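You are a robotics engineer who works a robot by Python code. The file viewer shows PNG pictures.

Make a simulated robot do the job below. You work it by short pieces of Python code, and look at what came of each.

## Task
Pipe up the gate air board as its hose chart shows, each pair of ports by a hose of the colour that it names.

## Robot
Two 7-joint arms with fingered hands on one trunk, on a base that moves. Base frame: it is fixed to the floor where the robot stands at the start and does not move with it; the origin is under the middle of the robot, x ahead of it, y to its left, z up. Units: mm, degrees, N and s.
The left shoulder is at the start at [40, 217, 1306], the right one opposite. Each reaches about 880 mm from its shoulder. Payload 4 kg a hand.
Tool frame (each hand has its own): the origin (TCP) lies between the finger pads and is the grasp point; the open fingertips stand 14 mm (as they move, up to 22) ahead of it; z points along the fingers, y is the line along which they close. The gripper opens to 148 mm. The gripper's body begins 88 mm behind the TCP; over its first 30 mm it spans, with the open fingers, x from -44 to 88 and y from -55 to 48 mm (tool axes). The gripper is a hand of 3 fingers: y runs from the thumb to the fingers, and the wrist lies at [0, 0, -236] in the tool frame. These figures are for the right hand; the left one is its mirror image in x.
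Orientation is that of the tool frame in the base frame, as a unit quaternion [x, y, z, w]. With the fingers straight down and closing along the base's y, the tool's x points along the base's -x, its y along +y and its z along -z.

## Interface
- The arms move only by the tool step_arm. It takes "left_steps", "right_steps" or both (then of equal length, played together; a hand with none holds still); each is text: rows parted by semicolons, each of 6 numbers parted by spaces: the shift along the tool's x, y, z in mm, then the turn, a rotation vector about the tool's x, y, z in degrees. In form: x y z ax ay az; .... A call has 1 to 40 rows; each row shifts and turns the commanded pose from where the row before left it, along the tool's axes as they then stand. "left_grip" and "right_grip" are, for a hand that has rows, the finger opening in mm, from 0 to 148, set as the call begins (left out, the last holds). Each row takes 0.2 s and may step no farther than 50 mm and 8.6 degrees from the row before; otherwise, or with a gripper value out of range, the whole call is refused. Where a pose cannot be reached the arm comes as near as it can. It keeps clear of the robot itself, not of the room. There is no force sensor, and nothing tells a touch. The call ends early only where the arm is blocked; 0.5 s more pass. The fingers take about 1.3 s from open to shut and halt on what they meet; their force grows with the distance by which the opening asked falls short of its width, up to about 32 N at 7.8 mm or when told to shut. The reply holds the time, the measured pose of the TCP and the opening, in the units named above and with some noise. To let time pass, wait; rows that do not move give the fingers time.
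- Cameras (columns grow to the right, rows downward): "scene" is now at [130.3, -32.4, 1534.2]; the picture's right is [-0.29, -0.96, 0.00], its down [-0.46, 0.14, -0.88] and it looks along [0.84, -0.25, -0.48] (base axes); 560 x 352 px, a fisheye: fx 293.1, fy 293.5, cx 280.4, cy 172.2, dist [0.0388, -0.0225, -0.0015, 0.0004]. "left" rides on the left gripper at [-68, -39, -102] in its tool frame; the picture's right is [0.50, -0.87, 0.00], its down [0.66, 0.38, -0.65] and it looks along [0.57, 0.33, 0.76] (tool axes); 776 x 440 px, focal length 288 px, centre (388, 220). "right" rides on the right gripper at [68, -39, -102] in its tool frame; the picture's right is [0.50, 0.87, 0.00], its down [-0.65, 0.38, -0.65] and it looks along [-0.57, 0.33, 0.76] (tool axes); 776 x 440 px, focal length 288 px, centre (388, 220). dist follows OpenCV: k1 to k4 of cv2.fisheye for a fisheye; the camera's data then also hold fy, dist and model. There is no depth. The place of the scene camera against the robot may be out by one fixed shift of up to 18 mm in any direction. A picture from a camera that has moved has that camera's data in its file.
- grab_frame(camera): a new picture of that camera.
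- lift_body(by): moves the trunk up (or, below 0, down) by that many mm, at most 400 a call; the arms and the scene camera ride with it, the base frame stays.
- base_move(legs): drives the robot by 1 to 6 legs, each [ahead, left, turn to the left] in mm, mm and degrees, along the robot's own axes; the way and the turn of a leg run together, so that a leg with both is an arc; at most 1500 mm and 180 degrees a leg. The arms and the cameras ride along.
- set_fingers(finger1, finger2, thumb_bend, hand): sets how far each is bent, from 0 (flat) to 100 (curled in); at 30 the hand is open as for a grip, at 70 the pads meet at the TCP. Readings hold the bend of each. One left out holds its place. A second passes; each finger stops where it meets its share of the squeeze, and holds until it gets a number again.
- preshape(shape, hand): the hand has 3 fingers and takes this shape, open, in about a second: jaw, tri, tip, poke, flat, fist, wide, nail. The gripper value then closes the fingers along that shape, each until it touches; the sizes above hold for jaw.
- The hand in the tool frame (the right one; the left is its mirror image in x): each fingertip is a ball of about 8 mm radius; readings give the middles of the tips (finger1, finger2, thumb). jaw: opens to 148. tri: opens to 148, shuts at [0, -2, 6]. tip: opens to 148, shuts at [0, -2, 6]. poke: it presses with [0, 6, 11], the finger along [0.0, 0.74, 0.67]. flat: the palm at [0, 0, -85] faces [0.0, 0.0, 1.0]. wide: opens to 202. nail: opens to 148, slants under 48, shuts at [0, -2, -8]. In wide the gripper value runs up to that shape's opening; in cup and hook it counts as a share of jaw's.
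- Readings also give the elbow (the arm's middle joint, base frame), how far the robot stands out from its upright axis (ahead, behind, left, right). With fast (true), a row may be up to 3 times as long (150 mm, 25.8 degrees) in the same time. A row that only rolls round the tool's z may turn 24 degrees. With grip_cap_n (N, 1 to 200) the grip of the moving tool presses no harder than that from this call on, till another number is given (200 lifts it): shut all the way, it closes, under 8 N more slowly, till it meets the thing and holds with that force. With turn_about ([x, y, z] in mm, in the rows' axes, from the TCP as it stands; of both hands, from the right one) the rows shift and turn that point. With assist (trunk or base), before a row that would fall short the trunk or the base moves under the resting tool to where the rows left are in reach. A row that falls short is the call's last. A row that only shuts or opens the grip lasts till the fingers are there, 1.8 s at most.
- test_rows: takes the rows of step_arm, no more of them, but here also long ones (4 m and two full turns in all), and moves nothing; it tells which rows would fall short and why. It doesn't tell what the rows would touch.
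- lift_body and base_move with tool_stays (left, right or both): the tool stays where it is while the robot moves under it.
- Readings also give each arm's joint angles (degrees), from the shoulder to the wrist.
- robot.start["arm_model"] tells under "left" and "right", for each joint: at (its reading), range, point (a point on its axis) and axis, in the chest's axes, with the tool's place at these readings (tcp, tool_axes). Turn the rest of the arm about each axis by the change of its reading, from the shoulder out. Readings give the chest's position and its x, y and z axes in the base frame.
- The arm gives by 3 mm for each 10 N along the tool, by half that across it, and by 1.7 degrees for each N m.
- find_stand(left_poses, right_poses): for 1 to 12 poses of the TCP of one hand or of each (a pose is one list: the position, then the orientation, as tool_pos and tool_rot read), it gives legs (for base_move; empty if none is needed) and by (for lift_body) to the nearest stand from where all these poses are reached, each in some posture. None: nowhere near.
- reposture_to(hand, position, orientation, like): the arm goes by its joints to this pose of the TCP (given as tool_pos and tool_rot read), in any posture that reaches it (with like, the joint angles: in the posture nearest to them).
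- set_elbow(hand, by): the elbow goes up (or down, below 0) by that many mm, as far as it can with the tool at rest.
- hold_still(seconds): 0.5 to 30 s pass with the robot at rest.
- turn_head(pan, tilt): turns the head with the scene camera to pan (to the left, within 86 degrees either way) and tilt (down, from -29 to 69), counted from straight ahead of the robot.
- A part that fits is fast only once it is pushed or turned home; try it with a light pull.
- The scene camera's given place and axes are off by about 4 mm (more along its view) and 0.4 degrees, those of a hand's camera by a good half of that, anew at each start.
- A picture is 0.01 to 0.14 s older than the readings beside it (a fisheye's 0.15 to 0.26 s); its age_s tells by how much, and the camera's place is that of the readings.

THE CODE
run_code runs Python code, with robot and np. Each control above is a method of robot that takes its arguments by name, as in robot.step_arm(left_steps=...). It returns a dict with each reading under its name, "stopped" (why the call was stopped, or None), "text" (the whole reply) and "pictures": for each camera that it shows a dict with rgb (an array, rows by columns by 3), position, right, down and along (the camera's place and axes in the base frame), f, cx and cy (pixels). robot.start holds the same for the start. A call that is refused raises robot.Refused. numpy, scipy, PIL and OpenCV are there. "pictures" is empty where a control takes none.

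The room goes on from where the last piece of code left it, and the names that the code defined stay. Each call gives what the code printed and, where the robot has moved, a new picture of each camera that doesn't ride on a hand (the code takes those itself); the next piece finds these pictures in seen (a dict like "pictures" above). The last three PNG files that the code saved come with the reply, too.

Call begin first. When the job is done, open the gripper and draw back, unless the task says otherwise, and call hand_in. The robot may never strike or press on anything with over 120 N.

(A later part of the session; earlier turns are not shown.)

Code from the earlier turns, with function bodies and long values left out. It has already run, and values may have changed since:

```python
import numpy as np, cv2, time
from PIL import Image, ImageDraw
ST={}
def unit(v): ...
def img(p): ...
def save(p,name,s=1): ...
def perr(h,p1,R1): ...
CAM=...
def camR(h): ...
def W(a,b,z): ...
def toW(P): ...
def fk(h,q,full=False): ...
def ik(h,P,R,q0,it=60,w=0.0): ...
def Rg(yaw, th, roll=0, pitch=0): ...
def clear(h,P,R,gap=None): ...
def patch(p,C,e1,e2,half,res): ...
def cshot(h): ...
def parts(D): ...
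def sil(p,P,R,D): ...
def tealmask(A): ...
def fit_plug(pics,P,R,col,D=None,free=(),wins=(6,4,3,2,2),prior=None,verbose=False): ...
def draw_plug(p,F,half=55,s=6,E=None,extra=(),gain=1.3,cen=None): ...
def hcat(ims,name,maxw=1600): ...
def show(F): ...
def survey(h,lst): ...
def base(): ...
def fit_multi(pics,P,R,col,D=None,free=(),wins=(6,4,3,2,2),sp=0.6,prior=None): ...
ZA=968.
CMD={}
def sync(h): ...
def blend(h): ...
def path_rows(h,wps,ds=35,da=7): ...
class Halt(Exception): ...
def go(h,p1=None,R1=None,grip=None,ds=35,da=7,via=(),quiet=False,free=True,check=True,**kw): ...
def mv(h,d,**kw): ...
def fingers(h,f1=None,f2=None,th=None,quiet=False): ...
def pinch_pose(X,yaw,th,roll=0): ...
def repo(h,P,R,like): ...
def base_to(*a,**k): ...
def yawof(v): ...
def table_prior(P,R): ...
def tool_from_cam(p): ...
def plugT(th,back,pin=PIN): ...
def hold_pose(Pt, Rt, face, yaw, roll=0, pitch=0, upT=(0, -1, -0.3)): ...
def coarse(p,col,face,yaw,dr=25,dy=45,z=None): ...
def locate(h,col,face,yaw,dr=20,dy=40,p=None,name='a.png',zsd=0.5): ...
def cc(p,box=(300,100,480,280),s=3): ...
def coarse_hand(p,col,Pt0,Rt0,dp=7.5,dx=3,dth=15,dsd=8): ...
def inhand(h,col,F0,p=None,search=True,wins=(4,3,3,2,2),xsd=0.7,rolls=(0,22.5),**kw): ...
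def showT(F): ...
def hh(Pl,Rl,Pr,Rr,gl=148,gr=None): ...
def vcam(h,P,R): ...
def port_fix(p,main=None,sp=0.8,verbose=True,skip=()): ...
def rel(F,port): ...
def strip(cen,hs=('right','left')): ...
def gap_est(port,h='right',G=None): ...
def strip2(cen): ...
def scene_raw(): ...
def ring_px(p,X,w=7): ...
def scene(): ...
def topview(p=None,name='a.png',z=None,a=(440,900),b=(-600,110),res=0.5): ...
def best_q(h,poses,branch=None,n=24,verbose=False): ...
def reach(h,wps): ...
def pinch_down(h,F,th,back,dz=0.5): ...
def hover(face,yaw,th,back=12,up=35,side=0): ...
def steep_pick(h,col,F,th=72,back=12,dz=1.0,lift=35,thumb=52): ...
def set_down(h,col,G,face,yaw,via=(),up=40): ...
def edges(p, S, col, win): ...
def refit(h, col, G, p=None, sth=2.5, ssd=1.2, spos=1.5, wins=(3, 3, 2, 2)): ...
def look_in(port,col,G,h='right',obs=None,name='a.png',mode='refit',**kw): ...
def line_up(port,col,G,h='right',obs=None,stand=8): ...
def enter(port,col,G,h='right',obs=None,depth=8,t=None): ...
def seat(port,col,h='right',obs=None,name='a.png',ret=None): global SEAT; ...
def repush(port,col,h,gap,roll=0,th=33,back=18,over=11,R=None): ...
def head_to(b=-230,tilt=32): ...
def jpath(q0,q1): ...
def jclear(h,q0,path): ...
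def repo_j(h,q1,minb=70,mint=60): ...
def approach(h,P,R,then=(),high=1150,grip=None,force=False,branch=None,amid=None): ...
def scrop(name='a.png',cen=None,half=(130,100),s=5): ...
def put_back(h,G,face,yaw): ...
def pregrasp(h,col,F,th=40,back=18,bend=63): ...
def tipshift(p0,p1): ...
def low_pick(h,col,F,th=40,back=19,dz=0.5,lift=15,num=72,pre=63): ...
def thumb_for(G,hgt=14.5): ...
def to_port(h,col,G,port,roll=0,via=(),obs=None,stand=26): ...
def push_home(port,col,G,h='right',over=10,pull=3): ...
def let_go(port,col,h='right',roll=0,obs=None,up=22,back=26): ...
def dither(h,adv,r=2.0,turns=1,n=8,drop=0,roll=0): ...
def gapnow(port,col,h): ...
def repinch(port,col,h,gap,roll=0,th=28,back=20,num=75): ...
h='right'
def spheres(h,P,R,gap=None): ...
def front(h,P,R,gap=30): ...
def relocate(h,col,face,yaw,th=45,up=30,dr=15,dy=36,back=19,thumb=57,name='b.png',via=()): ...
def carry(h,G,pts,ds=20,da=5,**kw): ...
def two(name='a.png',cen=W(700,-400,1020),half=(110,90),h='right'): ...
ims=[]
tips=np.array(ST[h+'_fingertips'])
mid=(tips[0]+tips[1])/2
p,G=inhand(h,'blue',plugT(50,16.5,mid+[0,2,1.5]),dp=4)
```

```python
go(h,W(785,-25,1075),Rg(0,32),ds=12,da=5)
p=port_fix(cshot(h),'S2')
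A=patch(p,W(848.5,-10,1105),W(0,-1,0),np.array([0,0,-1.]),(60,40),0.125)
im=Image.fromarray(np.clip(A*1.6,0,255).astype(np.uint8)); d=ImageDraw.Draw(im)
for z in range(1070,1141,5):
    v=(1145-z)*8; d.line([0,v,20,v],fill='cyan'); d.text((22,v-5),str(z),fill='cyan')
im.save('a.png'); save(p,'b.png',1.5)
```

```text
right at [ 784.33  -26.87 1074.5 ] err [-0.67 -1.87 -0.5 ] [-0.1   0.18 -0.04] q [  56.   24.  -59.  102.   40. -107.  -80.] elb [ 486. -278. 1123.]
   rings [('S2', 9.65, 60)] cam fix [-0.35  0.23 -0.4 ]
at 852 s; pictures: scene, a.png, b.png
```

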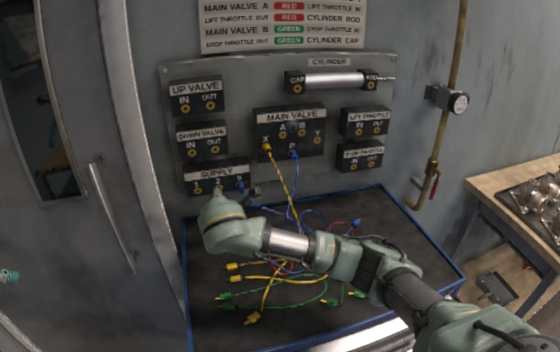

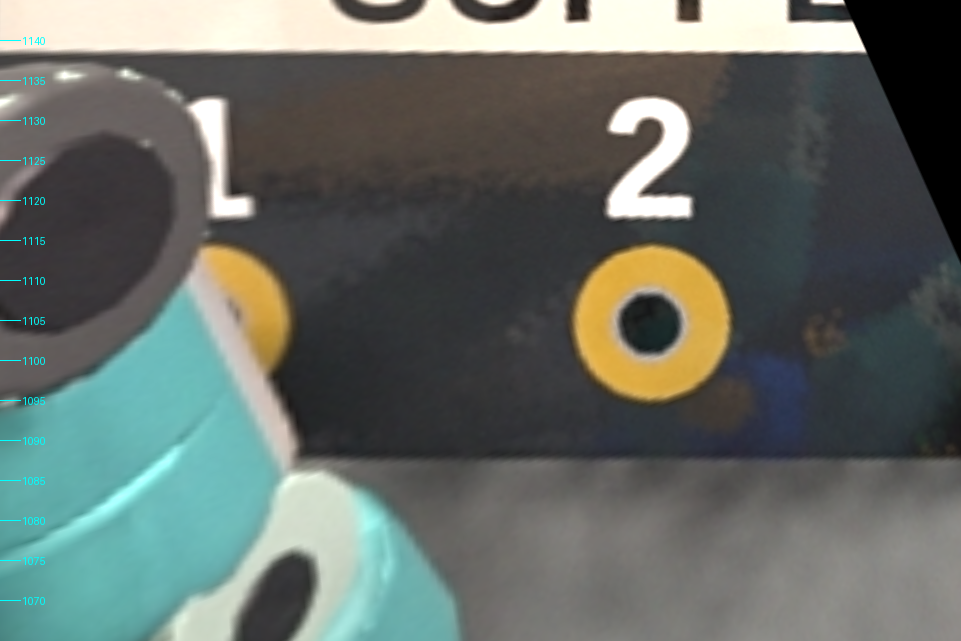

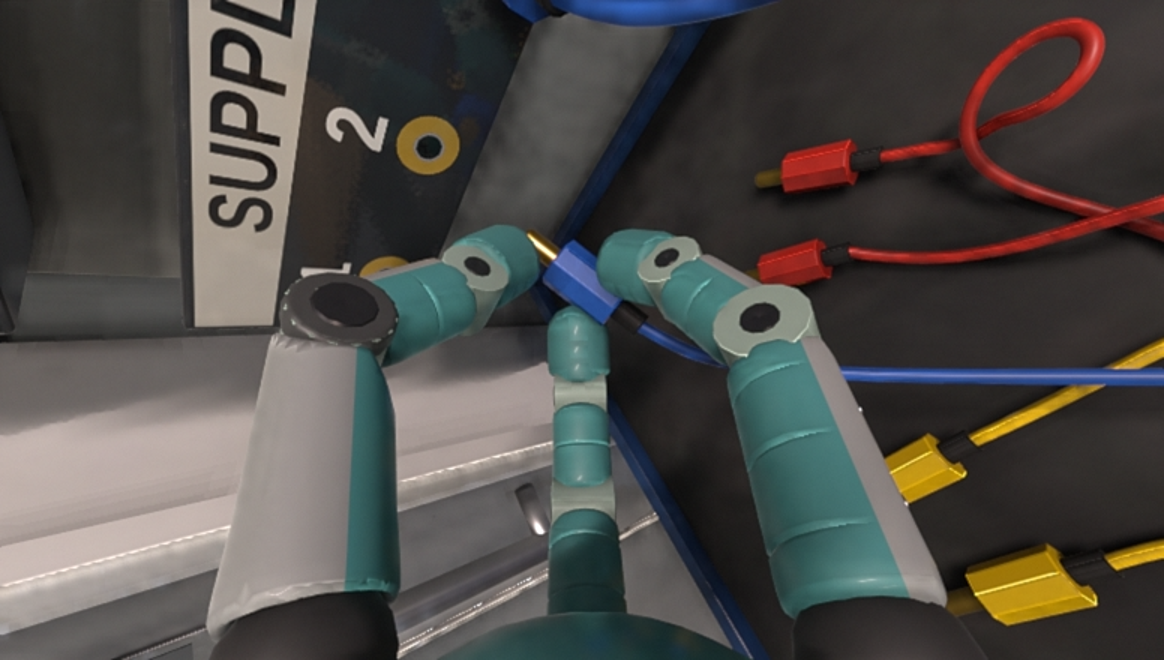

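```python
def level_under(h,col,G,b=-10,zb=1088,th=32,extra=3):
    R=Rg(0,th); tT=G['Pt']+14*G['Rt'][:,0]; a=R@G['Rt'][:,0]; pitch=np.arcsin(a[2])
    tip=W(848.5+4,b,zb-3.5-3); P=tip-R@tT
    go(h,P+W(-20,0,0),R,ds=12,quiet=True); go(h,P,R,ds=5,free=False)
    ims=[img(cshot(h)).crop((320,120,460,260)).resize((400,400),Image.BICUBIC)]
    mv(h,(0,0,3+31*np.sin(pitch)+extra),ds=3,free=False)
    ims.append(img(cshot(h)).crop((320,120,460,260)).resize((400,400),Image.BICUBIC))
    mv(h,(0,0,-6),ds=3,free=False,quiet=True); mv(h,(-30,0,0),ds=8,quiet=True)
    tips=np.array(ST[h+'_fingertips']); mid=(tips[0]+tips[1])/2
    p,G=inhand(h,col,plugT(th+3,17,mid+[0,2,1.5]),dp=4); showT(G)
    ims.append(draw_plug(p,G,50,4,G['E'][0])); hcat(ims,'a.png'); return G
G=level_under(h,'blue',G)
```

```text
right at [ 818.62  -10.   1077.6 ] err [0.92 1.54 0.04] [-0.33 -0.2  -0.05] q [  59.   21.  -61.   93.   38. -100.  -84.] elb [ 497. -254. 1142.]
right at [ 817.04  -10.68 1097.7 ] err [-0.66  0.86  0.08] [-0.28 -0.09  0.06] q [  61.   21.  -59.   94.   40. -103.  -84.] elb [ 503. -258. 1148.]
   in tool: face [-2.33 -4.34 25.7 ] tip [ -3.62 -10.93  37.98] theta 28.2 side -5.3 pinch [-19.43  -0.03   0.  ] n 32 17 med 0.23 sd [0.66 0.58 0.55 4.57 1.55 0.99]
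at 862 s; pictures: scene, a.png
```

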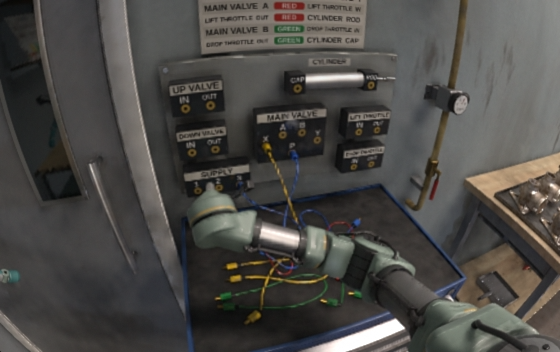

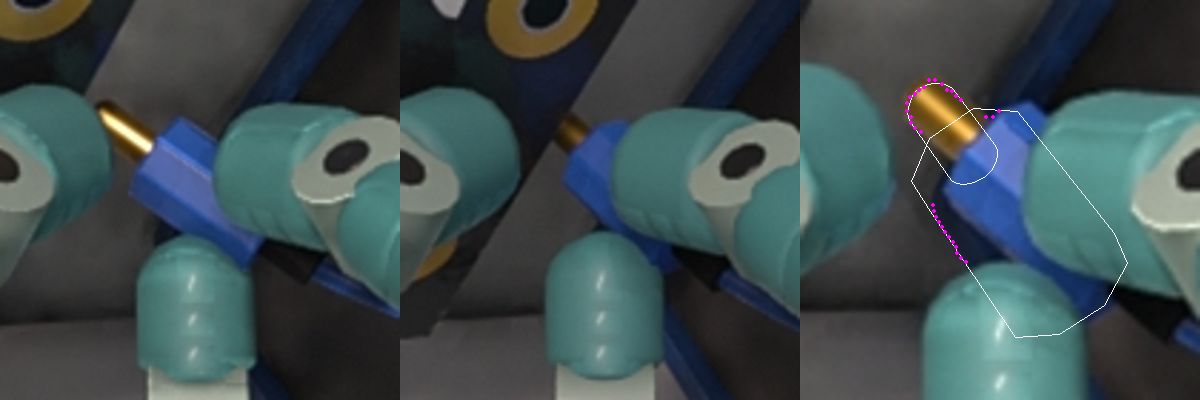

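```python
print(ST['right_fingertips'],ST['right_bend'])
go(h,W(740,10,1030),Rg(15,35),ds=10,da=4)
print(ST['right_fingertips'],ST['right_bend'])
tips=np.array(ST[h+'_fingertips']); mid=(tips[0]+tips[1])/2
p,G=inhand(h,'blue',plugT(40,17,mid+[0,3,3]),dp=5); showT(G)
hcat([img(p).resize((1058,600),Image.BICUBIC),draw_plug(p,G,60,4,G['E'][0])],'a.png')
```

```text
[[10.1, 4.1, 8.5], [-11.1, 5.5, 8.8], [0.8, -24.1, 6.2]] [67.0, 67.0, 62.0]
right at [ 740.45   10.76 1030.  ] err [ 0.45  0.76 -0.  ] [-0.15  0.07 -0.11] q [ 53.  28. -64. 108.  39. -94. -89.] elb [ 470. -303. 1112.]
[[10.1, 5.0, 8.0], [-10.3, 3.9, 8.4], [0.8, -24.1, 6.2]] [67.0, 67.0, 62.0]
   in tool: face [ 0.45 -2.9  26.65] tip [  1.52 -13.81  35.35] theta 51.4 side 4.4 pinch [-17.07  -1.19  10.06] n 58 35 med 0.10 sd [0.18 0.33 0.35 2.16 0.63 0.43]
at 865 s; pictures: scene, a.png
```

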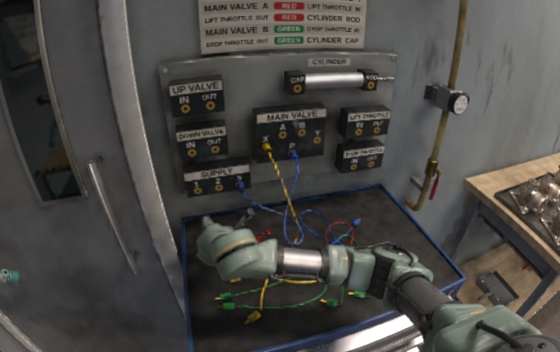

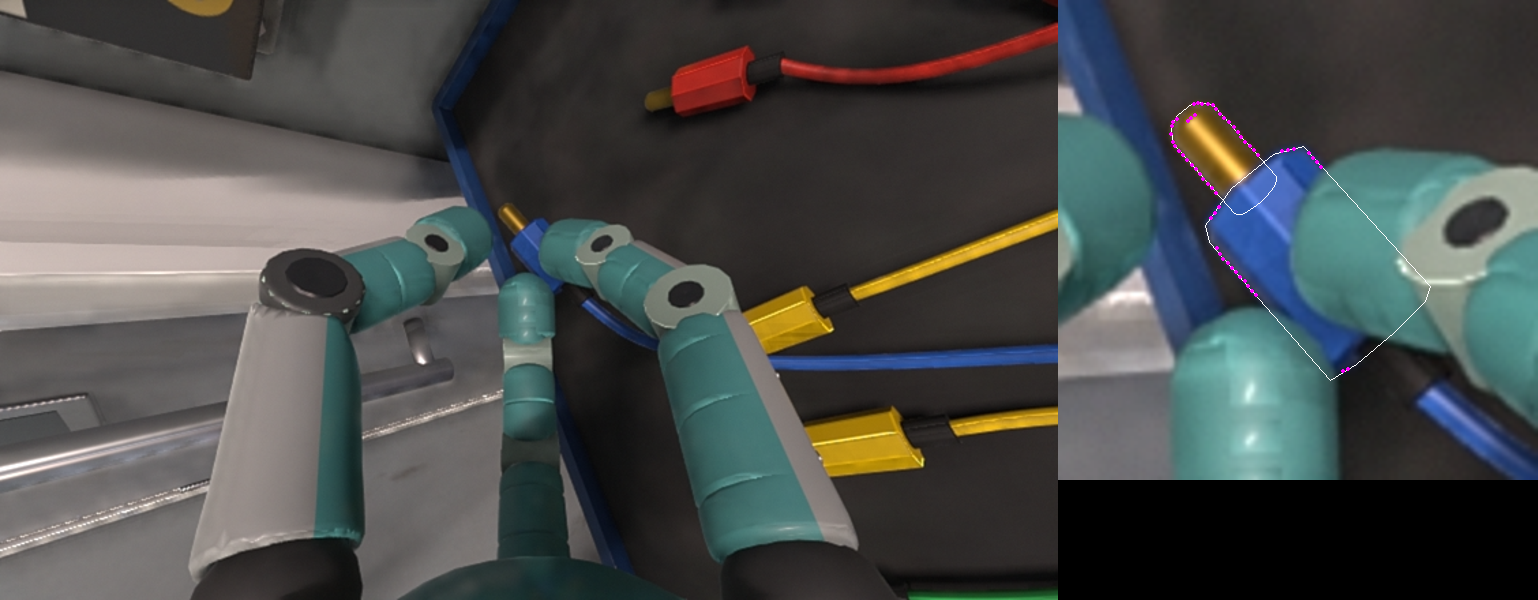

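```python
fs=W(757,42,ZA)
f=fs.copy(); f[2]=ZA+2
P,R=hold_pose(G['Pt'],G['Rt'],f,72)
print(toW(P),clear(h,P,R,14))
Pl,Rl=hover(fs,75,38,19,0)
print(reach(h,[(P+[0,0,25],R),(P,R),(Pl,Rl)])[:200])
q,e=ik(h,Pl,Rl,ST['right_joint angles']); print(q,toW(fk(h,q,True)[2][3]))
go(h,P,R,via=[(P+[0,0,25],R)],ds=10,da=5,free=False)
print(ST['right_fingertips'])
fingers(h,61,61,57,quiet=True); mv(h,(0,0,25),ds=8,quiet=True)
F=relocate(h,'blue',fs,75)
```

```text
[753.06  23.46 988.95] {'board': 8.4, 'table': 10.4}
every row is in reach
right fingertips at the last pose, as now bent (base frame): [[740.0, 189.0, 972.0], [719.0, 192.0, 973.0], [730.0, 206.0, 996.0]]
[  95.47   22.76 -145.     70.06   28.38   30.11 -125.96] [ 534.07 -269.33 1314.44]
right at [754.28  23.5  988.2 ] err [ 1.22  0.04 -0.75] [ 0.11 -0.04  0.05] q [  96.   24. -132.   68.  -31.   35.  -74.] elb [ 536. -272. 1322.]
[[5.1, 6.3, 5.8], [-5.4, 0.9, 4.6], [0.8, -24.1, 6.2]]
right at [ 760.65   25.48 1010.7 ] err [-0.16  0.15  0.33] [-0.07  0.03 -0.04] q [  95.   29. -126.   73.  -35.   30.  -71.] elb [ 529. -301. 1313.]
score 1.43 face [750.48  38.3  968.1 ] yaw 66.1 pitch 0.1 n 85 30 med 0.09 inl 1.00 sd [0.09 0.11 0.16 1.22 0.45 0.3 ]
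at 875 s; pictures: scene, b.png
```

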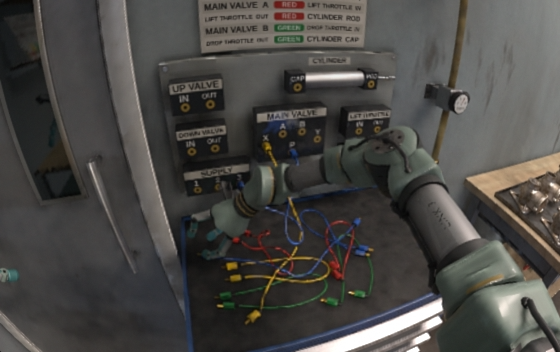

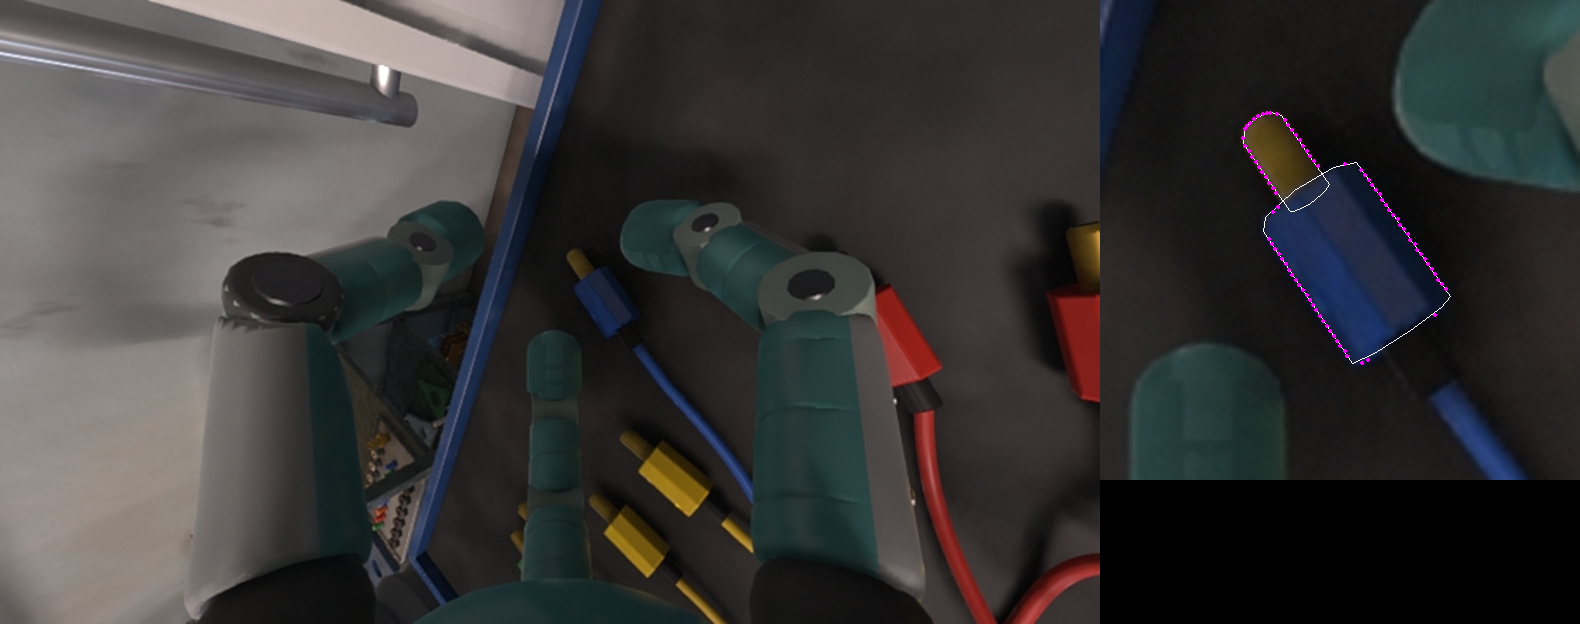

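```python
G=low_pick(h,'blue',F,th=37)
print(ST['right_joint angles'])
scrop('a.png',W(680,-300,990),half=(90,65),s=7)
```

```text
score 1.39 face [752.45  38.23 968.11] yaw 66.0 pitch 0.1 n 65 27 med 0.07 inl 1.00 sd [0.13 0.2  0.25 1.54 0.38 0.31]
right at [746.01  21.72 981.  ] err [ 0.54 -0.22  0.26] [-0.03 -0.    0.1 ] q [  88.   34. -122.   83.  -32.    8.  -64.] elb [ 516. -335. 1276.]
right bend [67.0, 67.0, 56.0] tips [[13.8, 2.9, 7.5], [-13.4, 2.6, 6.6], [0.6, -33.5, 5.8]]
   in tool: face [ 0.63 -5.79 21.77] tip [  1.1  -14.09  33.03] theta 36.4 side 1.9 pinch [-16.61  -0.27   1.16] n 54 26 med 0.12 sd [0.14 0.27 0.31 2.32 0.51 0.38]
[90.9, 34.5, -124.0, 84.9, -31.1, 7.9, -63.0]
at 883 s; pictures: scene, b.png, a.png
```

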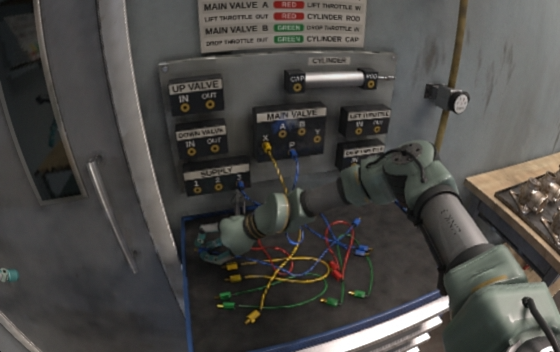

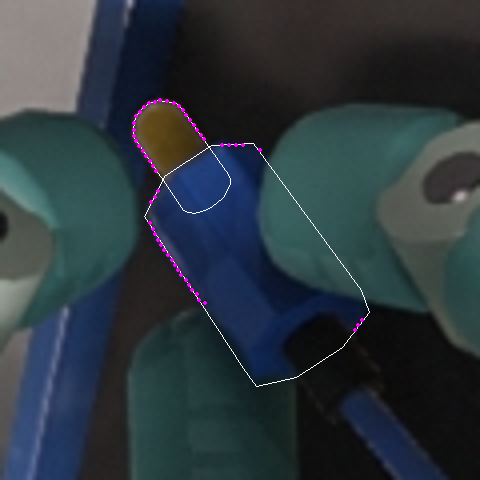

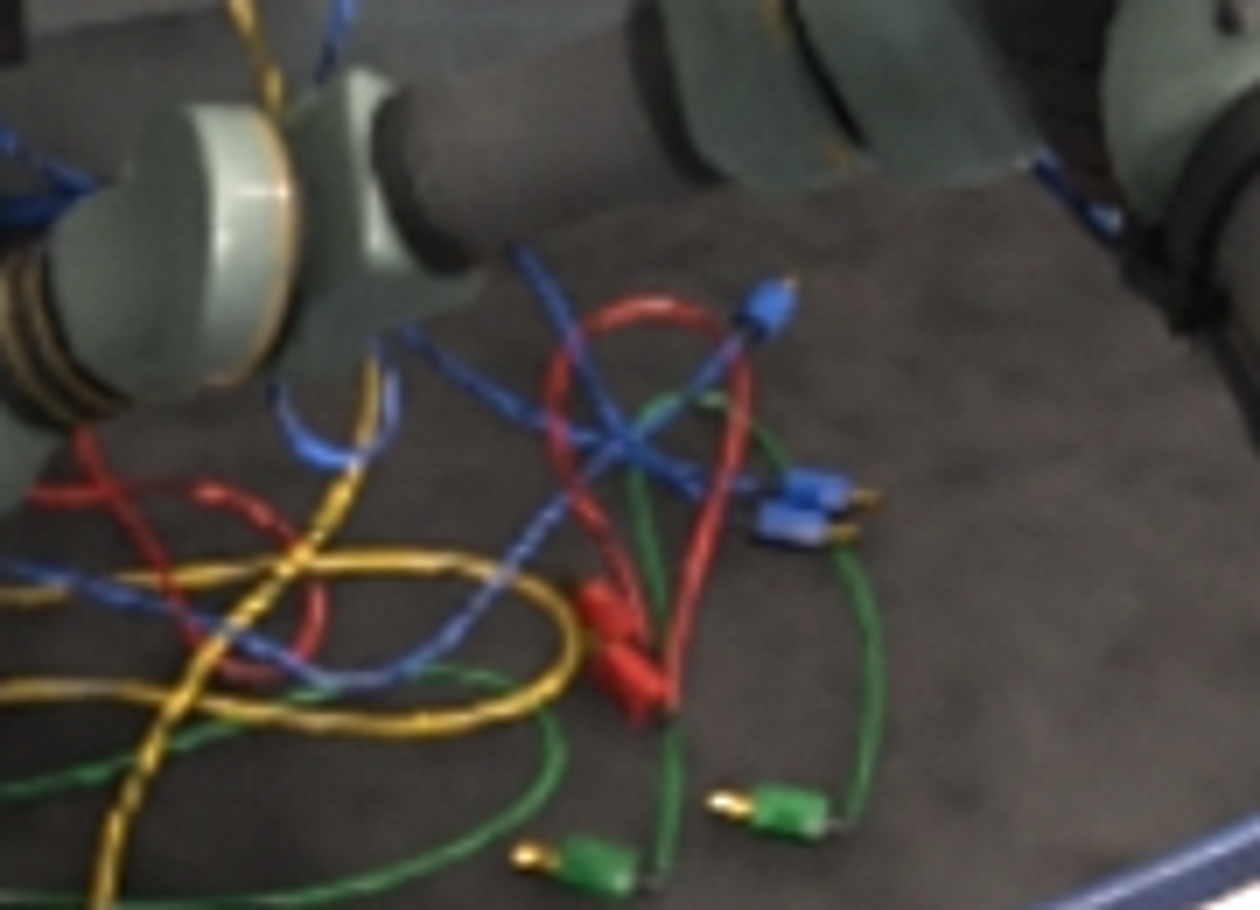

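```python
carry(h,G,[(745,25,1010,50),(745,0,1060,25),(765,-20,1095,5)],ds=15)
def to_port2(h,col,G,port,roll=0,via=()):
    G1=to_port(h,col,G,port,roll,via=via)
    a=G1['R'][:,0]; ang=np.degrees(np.arccos(a@W(1,0,0)))
    if ang>10 or G1['n']<30:
        hcat(G1['ims'],'a.png'); print('!! check: angle',ang,'n',G1['n']); return G1,False
    G2,ims=line_up(port,col,G1,h,None,stand=9); hcat(ims,'a.png'); return G2,True
G2,ok=to_port2(h,'blue',G,'S2',0)
```

```text
right at [ 744.52  -22.17 1103.  ] err [ 0.39 -0.18 -0.25] [ 0.   -0.01 -0.01] q [ 107.   26. -126.  113.   56.  -79.  -43.] elb [ 524. -287. 1389.]
right at [ 787.83  -31.94 1112.5 ] err [ 0.25 -0.39 -0.43] [-0.2  -0.04  0.12] q [ 107.   24. -126.  103.   60.  -75.  -48.] elb [ 522. -275. 1392.]
   rings [('DIN', 9.6, 60), ('S2', 9.66, 60)] cam fix [-0.16  0.53  0.72]
   in tool: face [-0.44 -5.52 24.33] tip [ -0.91 -13.89  35.55] theta 36.8 side -1.9 pinch [-18.5    0.61   2.99] n 47 25 med 0.23 sd [0.21 0.3  0.34 2.06 0.61 0.32]
   tip-port [-23.57   2.79  -1.82] yaw 4.1 pitch 0.4
   rings [('DIN', 9.6, 60), ('S2', 9.57, 43)] cam fix [-0.36  0.34 -0.19]
   tip-port [-8.69 -0.19 -0.14] yaw -0.0 pitch 0.0
at 890 s; pictures: scene, a.png
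```

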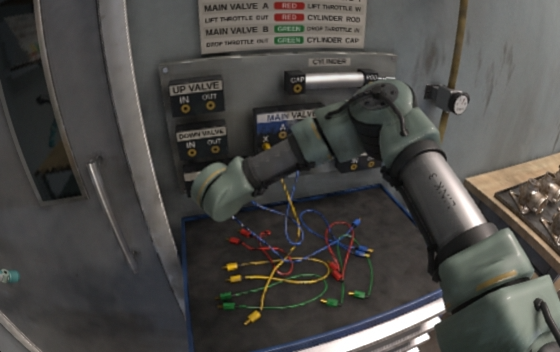

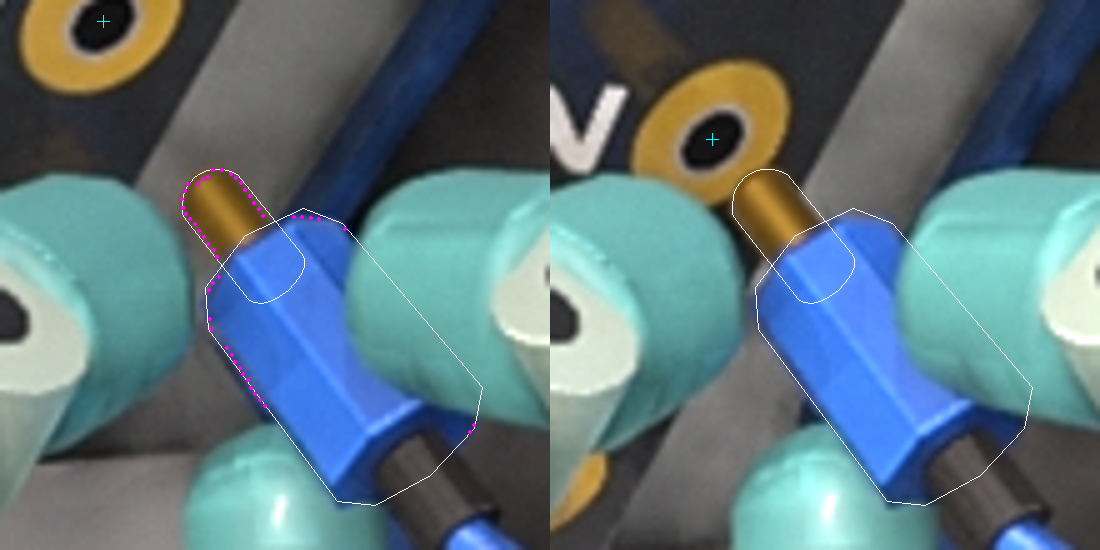

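```python
Ga=look_in('S2','blue',G,h,None,name=None,mode='keep')
Gb=look_in('S2','blue',G2,h,None,name=None,mode='keep')
print(ST['right_fingertips'])
hcat(Ga['ims']+Gb['ims'],'a.png')
```

```text
rings [('DIN', 9.6, 60), ('S2', 9.58, 43)] cam fix [-0.34  0.34 -0.19]
   tip-port [-10.65  -2.26   1.48] yaw -3.8 pitch -0.4
   rings [('DIN', 9.6, 60), ('S2', 9.58, 42)] cam fix [-0.36  0.33 -0.14]
   tip-port [-8.71 -0.28 -0.08] yaw -0.0 pitch 0.0
[[13.8, 2.9, 7.5], [-13.4, 3.3, 7.9], [0.4, -22.7, 5.6]]
at 891 s; pictures: scene, a.png
```

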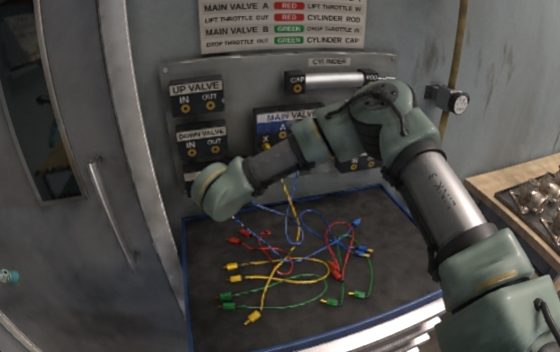

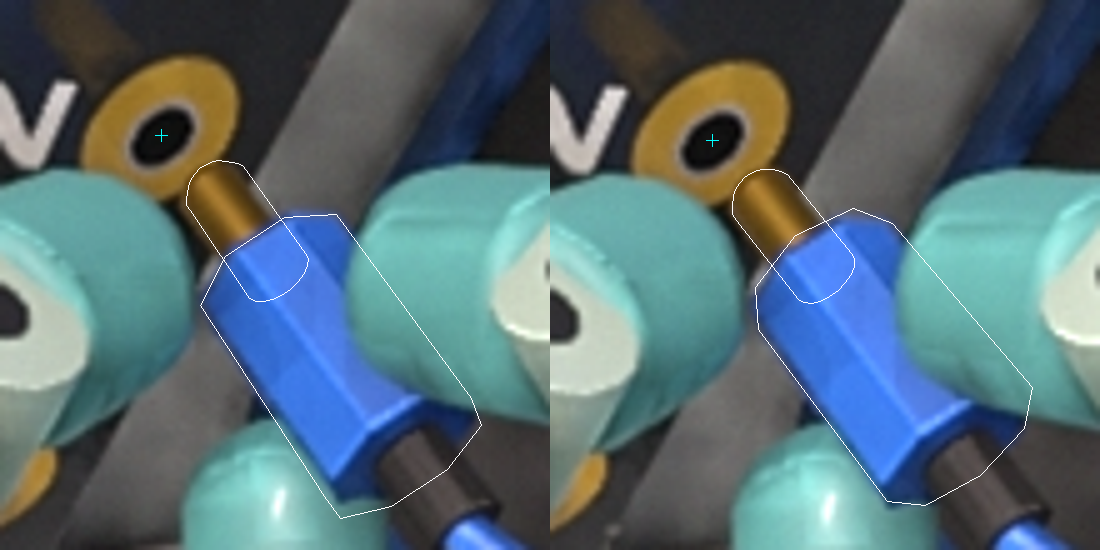

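```python
G3=enter('S2','blue',Gb,h,depth=7,t=(-9.4,-0.9,0.45))
hcat(G3['ims'],'a.png')
```

```text
right at [ 816.29  -28.63 1112.9 ] err [-2.31  2.28 -1.55] [0.37 0.04 0.11] q [ 106.   22. -125.   94.   64.  -73.  -51.] elb [ 529. -258. 1388.]
   rings [('DIN', 9.68, 60), ('S1', 9.86, 60)] cam fix [ 0.34 -2.34  0.64]
   tip-port [ 5.54  1.61 -0.83] yaw -0.1 pitch -0.1
at 894 s; pictures: scene, a.png
```

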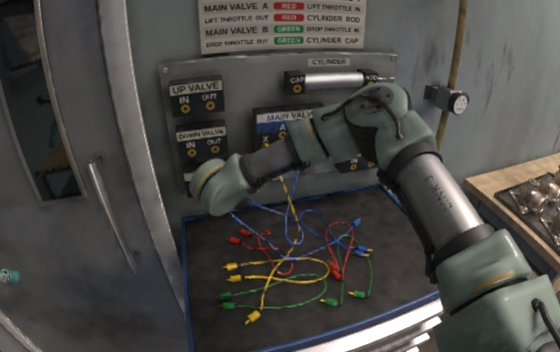

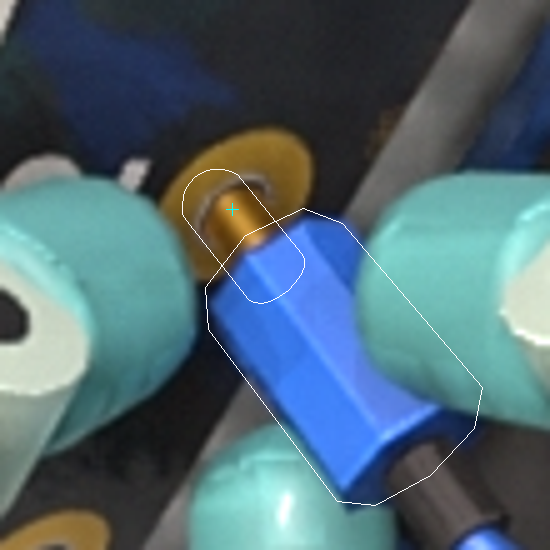

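```python
print(thumb_for(G3))
fingers(h,th=67.5)
ims=[]
for adv in (7,3):
    dither(h,adv,r=2,turns=2); g,im=gapnow('S2','blue',h); ims.append(im); print('gap',g)
hcat(ims,'a.png')
```

```text
(69.5, -4.74528781036871)
right bend [66.0, 67.0, 67.0] tips [[14.4, 3.6, 7.8], [-13.4, 3.3, 7.9], [-0.4, -13.8, 5.8]]
  seat S2 right [-5.91  0.12 -0.05] coarse 5.0 n 20 med 0.16 ['DIN', 'S1']
     yield [-2.76 -0.07 -0.45] [[14.4, 3.6, 7.8], [-12.0, 4.3, 7.8], [-0.4, -13.8, 5.8]]
gap 5.911871547352383
  seat S2 right [-4.86 -0.14 -0.16] coarse 2.0 n 18 med 0.26 ['DIN', 'S1']
     yield [-3.99  0.98  0.25] [[15.7, 5.6, 8.2], [-11.1, 4.2, 7.4], [-0.4, -13.8, 5.8]]
gap 4.860255727032063
at 903 s; pictures: scene, a.png
```

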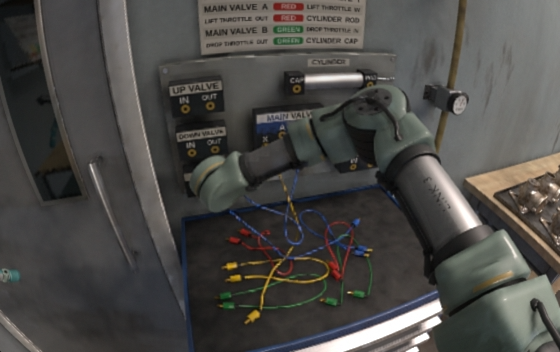

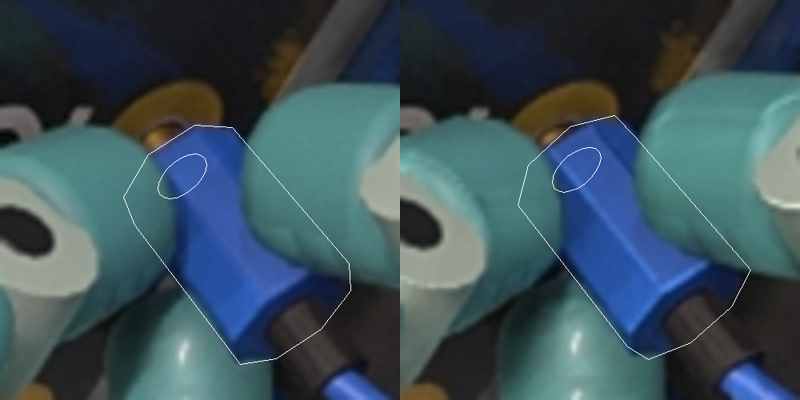

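```python
mv(h,(0,-2,0),free=False,quiet=True)
ims=[]
for adv in (2,3):
    dither(h,adv,r=2,turns=2); g,im=gapnow('S2','blue',h); ims.append(im); print('gap',g)
hcat(ims,'a.png')
```

```text
seat S2 right [-2.81 -0.18 -0.21] coarse 2.0 n 19 med 0.08 ['DIN', 'S1']
     yield [-3.58  1.84  1.15] [[15.5, 4.6, 8.1], [-11.6, 4.5, 7.0], [-0.4, -13.8, 5.8]]
gap 2.8093775512353707
  seat S2 right [-0.35 -0.15 -0.14] coarse 0.0 n 17 med 0.12 ['DIN', 'S1']
     yield [-5.41  1.58  0.35] [[15.5, 3.9, 7.4], [-11.6, 4.5, 7.0], [0.7, -13.0, 6.0]]
gap 0.35095305038414987
at 912 s; pictures: scene, a.png
```

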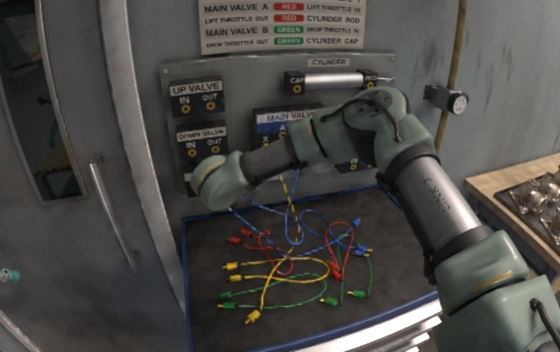

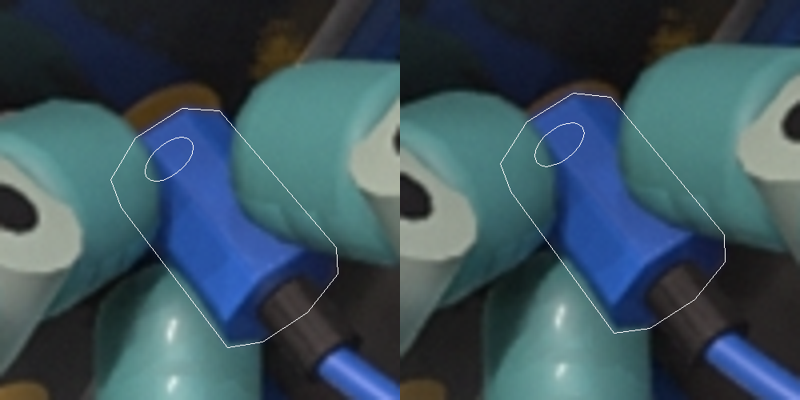

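```python
def finish(port,col,h,roll=0,extra=2,pull=4.5):
    if extra: dither(h,extra,r=1.5,turns=1)
    e=toW(perr(h,*CMD[h])[0]); print('  push yield',e)
    mv(h,(min(e[0],0)-1.5-pull,0,0),ds=3,free=False,quiet=True)
    g,im=gapnow(port,col,h); print('  gap under pull',g)
    mv(h,(pull-0.5,0,0),ds=3,free=False,quiet=True)
    ims=let_go(port,col,h,roll)
    hcat([im]+ims,'a.png')
finish('S2','blue',h)
```

```text
push yield [-6.27  1.64  0.75]
  seat S2 right [-0.52 -0.14 -0.17] coarse 0.0 n 17 med 0.08 ['DIN', 'S1']
     yield [ 2.57  0.95 -1.95] [[14.5, 3.0, 7.9], [-14.1, 1.5, 8.0], [0.1, -13.7, 5.5]]
  gap under pull 0.516365464567798
  seat S2 right [-0.77 -0.03 -0.01] coarse 0.0 n 58 med 0.10 ['DOUT', 'S1']
at 922 s; pictures: scene, a.png
```

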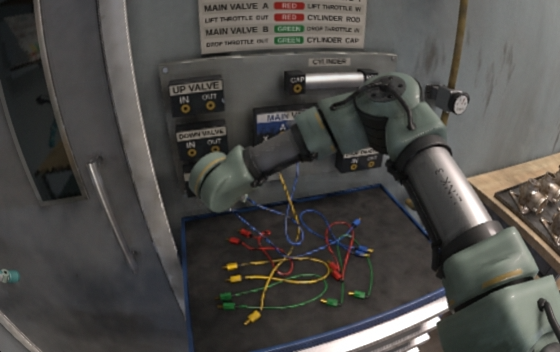

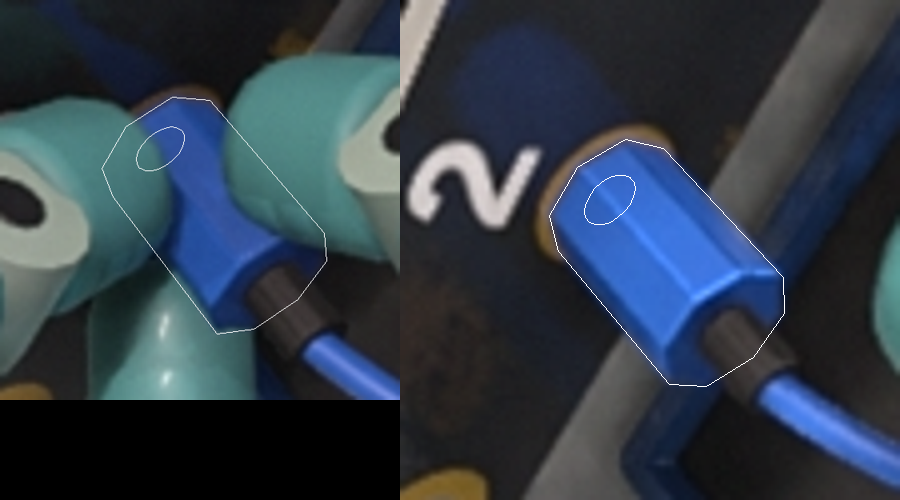

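```python
mv(h,(-70,0,40),ds=15)
cp=W(640,-380,1190); tg=W(690,-350,965)
best=None
for yw in (0,20,40,60):
  for th in (35,50,65):
    R=Rg(yw,th); P=cp-R@CAM[h]['c']; M=R@camR(h); d=M.T@(tg-cp); uv=np.array([388,220])+288*d[:2]/d[2]
    print(yw,th,toW(P).round(),uv.round())
```

```text
right at [ 731.44  -32.82 1176.7 ] err [0.02 0.3  0.28] [ 0.25 -0.11 -0.14] q [ 118.   24. -125.  115.   74.  -87.  -38.] elb [ 506. -276. 1453.]
0 35 [ 701. -312. 1100.] [564. 172.]
0 50 [ 676. -312. 1087.] [496. 117.]
0 65 [ 648. -312. 1081.] [428.  66.]
20 35 [ 674. -295. 1100.] [580. 143.]
20 50 [ 650. -304. 1087.] [507.  87.]
20 65 [ 624. -313. 1081.] [436.  32.]
40 35 [ 643. -289. 1100.] [608. 116.]
40 50 [ 624. -305. 1087.] [530.  57.]
40 65 [ 602. -323. 1081.] [454.  -1.]
60 35 [ 612. -293. 1100.] [649.  94.]
60 50 [ 599. -315. 1087.] [563.  33.]
60 65 [ 585. -339. 1081.] [483. -29.]
at 924 s; pictures: scene
```

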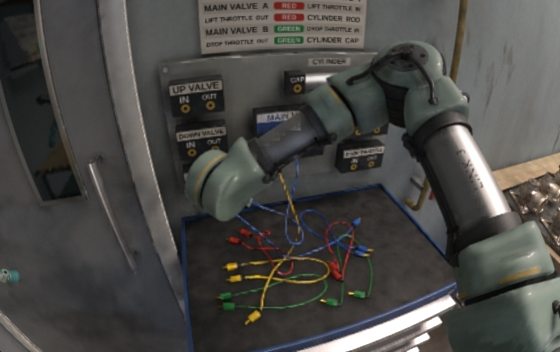

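```python
def survey_pose(h,tg,dist=190,yaw=0,th=55,uv=(470,85)):
    R=Rg(yaw,th); M=R@camR(h); u=uv[0] if h=='right' else 776-uv[0]
    d=unit(M@np.array([(u-388)/288,(uv[1]-220)/288,1])); return tg-d*dist-R@CAM[h]['c'],R
def matmap(p,a,b,half=(150,110),res=0.25,name='a.png',z=963,gain=1.3):
    A=patch(p,W(a,b,z),W(0,-1,0),W(-1,0,0),half,res); im=Image.fromarray(np.clip(A*gain,0,255).astype(np.uint8)); d=ImageDraw.Draw(im)
    for aa in range(400,950,50):
        v=(a+half[1]-aa)/res; d.text((2,v-5),str(aa),fill='white')
        for bb in range(-600,150,50):
            u=(b+half[0]-bb)/res; d.line([u-3,v,u+3,v],fill='white'); d.line([u,v-3,u,v+3],fill='white'); d.text((u-10,2),str(bb),fill='white')
    if name: im.save(name)
    return im
P,R=survey_pose(h,W(690,-350,963),230,0,55); print(toW(P))
go(h,P,R,via=[(W(680,-100,1180),Rg(0,45))])
p=cshot(h); matmap(p,690,-350,(160,150),0.28); save(p,'b.png',1.5)
```

```text
[ 659.1  -305.68 1078.52]
right at [ 657.93 -306.13 1076.8 ] err [-1.16 -0.45 -1.72] [-0.06 -0.01  0.  ] q [ 109.   74. -121.  125.   73.  -73.  -88.] elb [ 353. -523. 1339.]
at 927 s; pictures: scene, a.png, b.png
```

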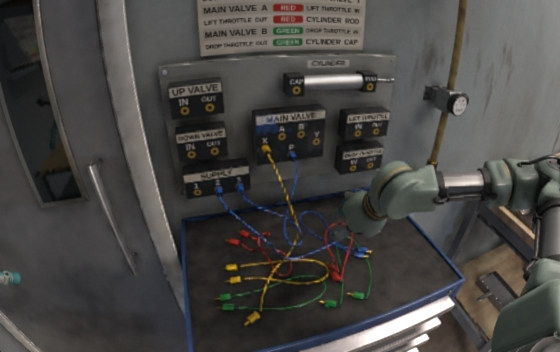

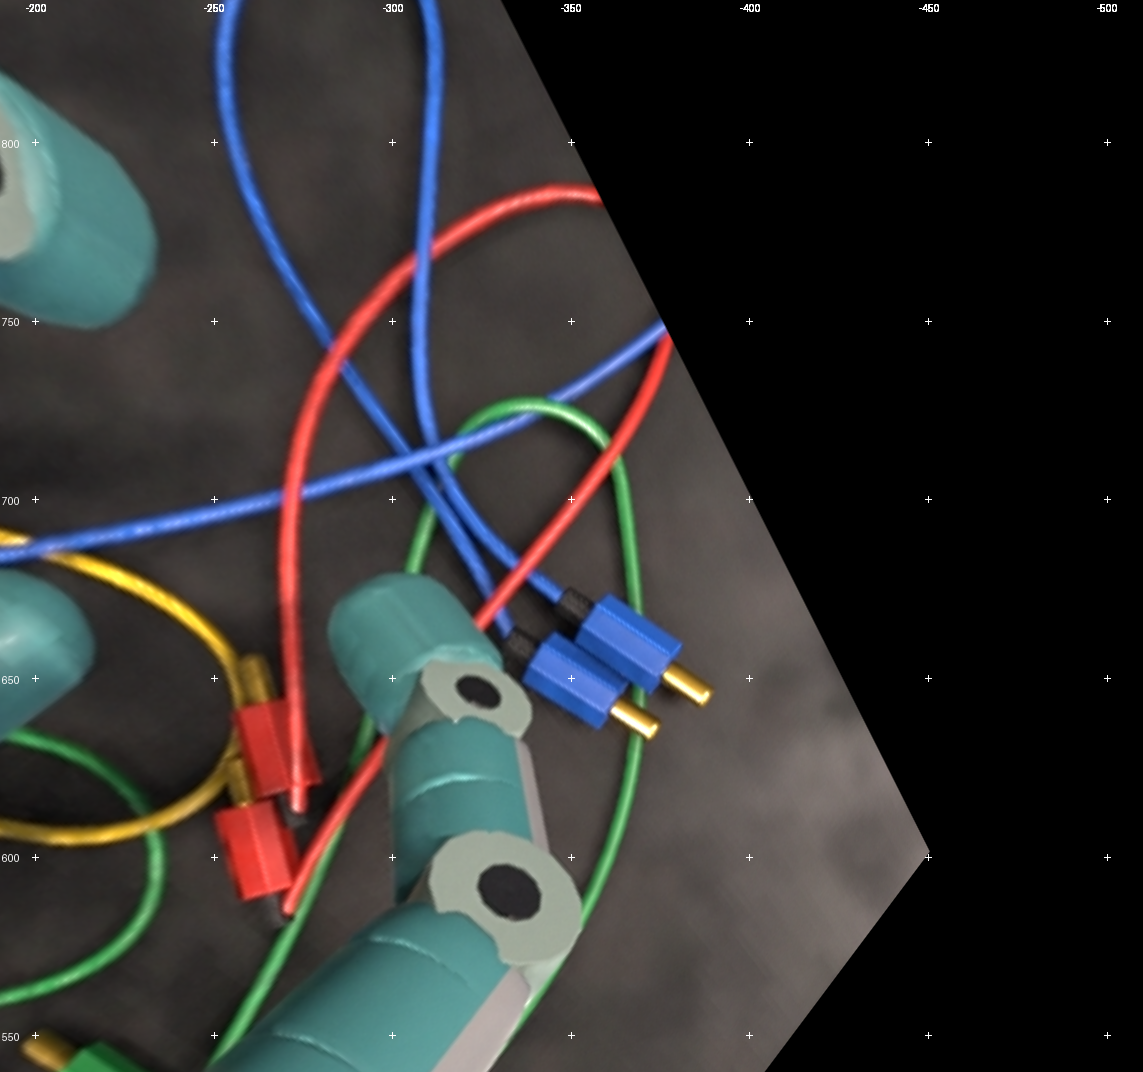

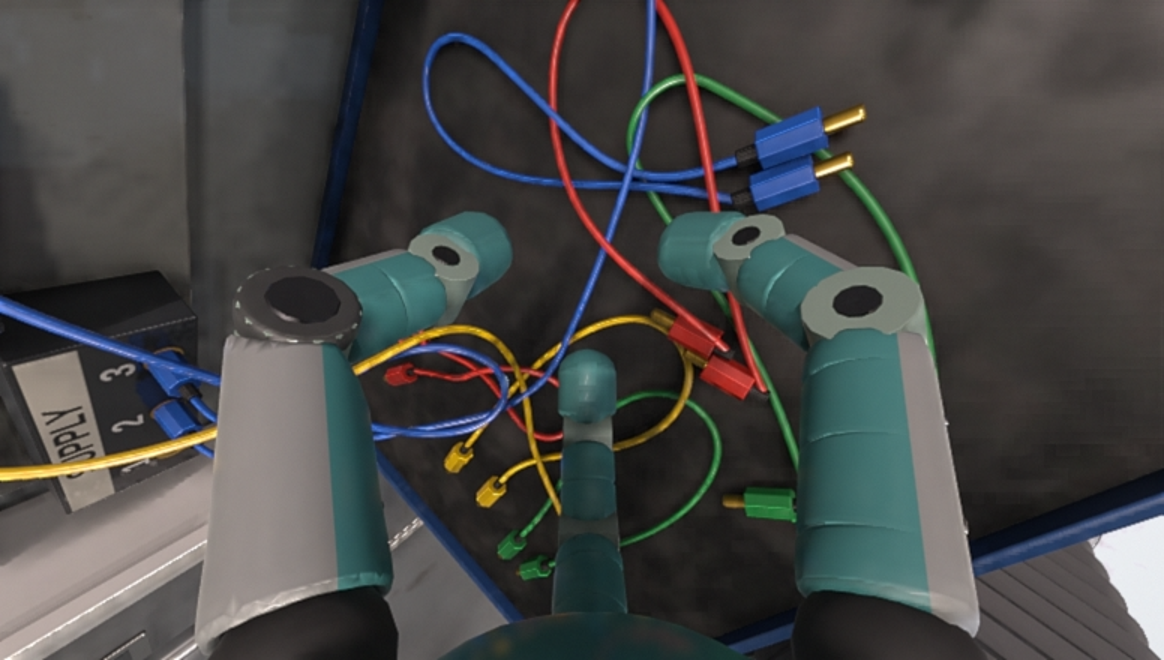

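```python
p1=p
R=Rg(0,40); cp=W(715,-400,1150); P=cp-R@CAM[h]['c']; print(toW(P),front(h,P,R))
go(h,P,R)
p2=cshot(h)
ims=[matmap(q,715,-362,(75,75),0.19,None) for q in(p1,p2)]; hcat(ims,'a.png'); save(p2,'b.png',1.5)
print(toW(p1['position']),toW(p2['position']))
```

```text
[ 768.07 -332.   1054.56] {'hi': 796.6, 'lo': 773.8}
right at [ 768.11 -333.58 1054.6 ] err [ 0.05 -1.58  0.04] [-0.07 -0.03 -0.09] q [  95.   68. -116.  106.   45.  -52.  -86.] elb [ 388. -506. 1311.]
[ 635.73 -373.12 1183.95] [ 716.95 -398.56 1149.4 ]
at 929 s; pictures: scene, a.png, b.png
```

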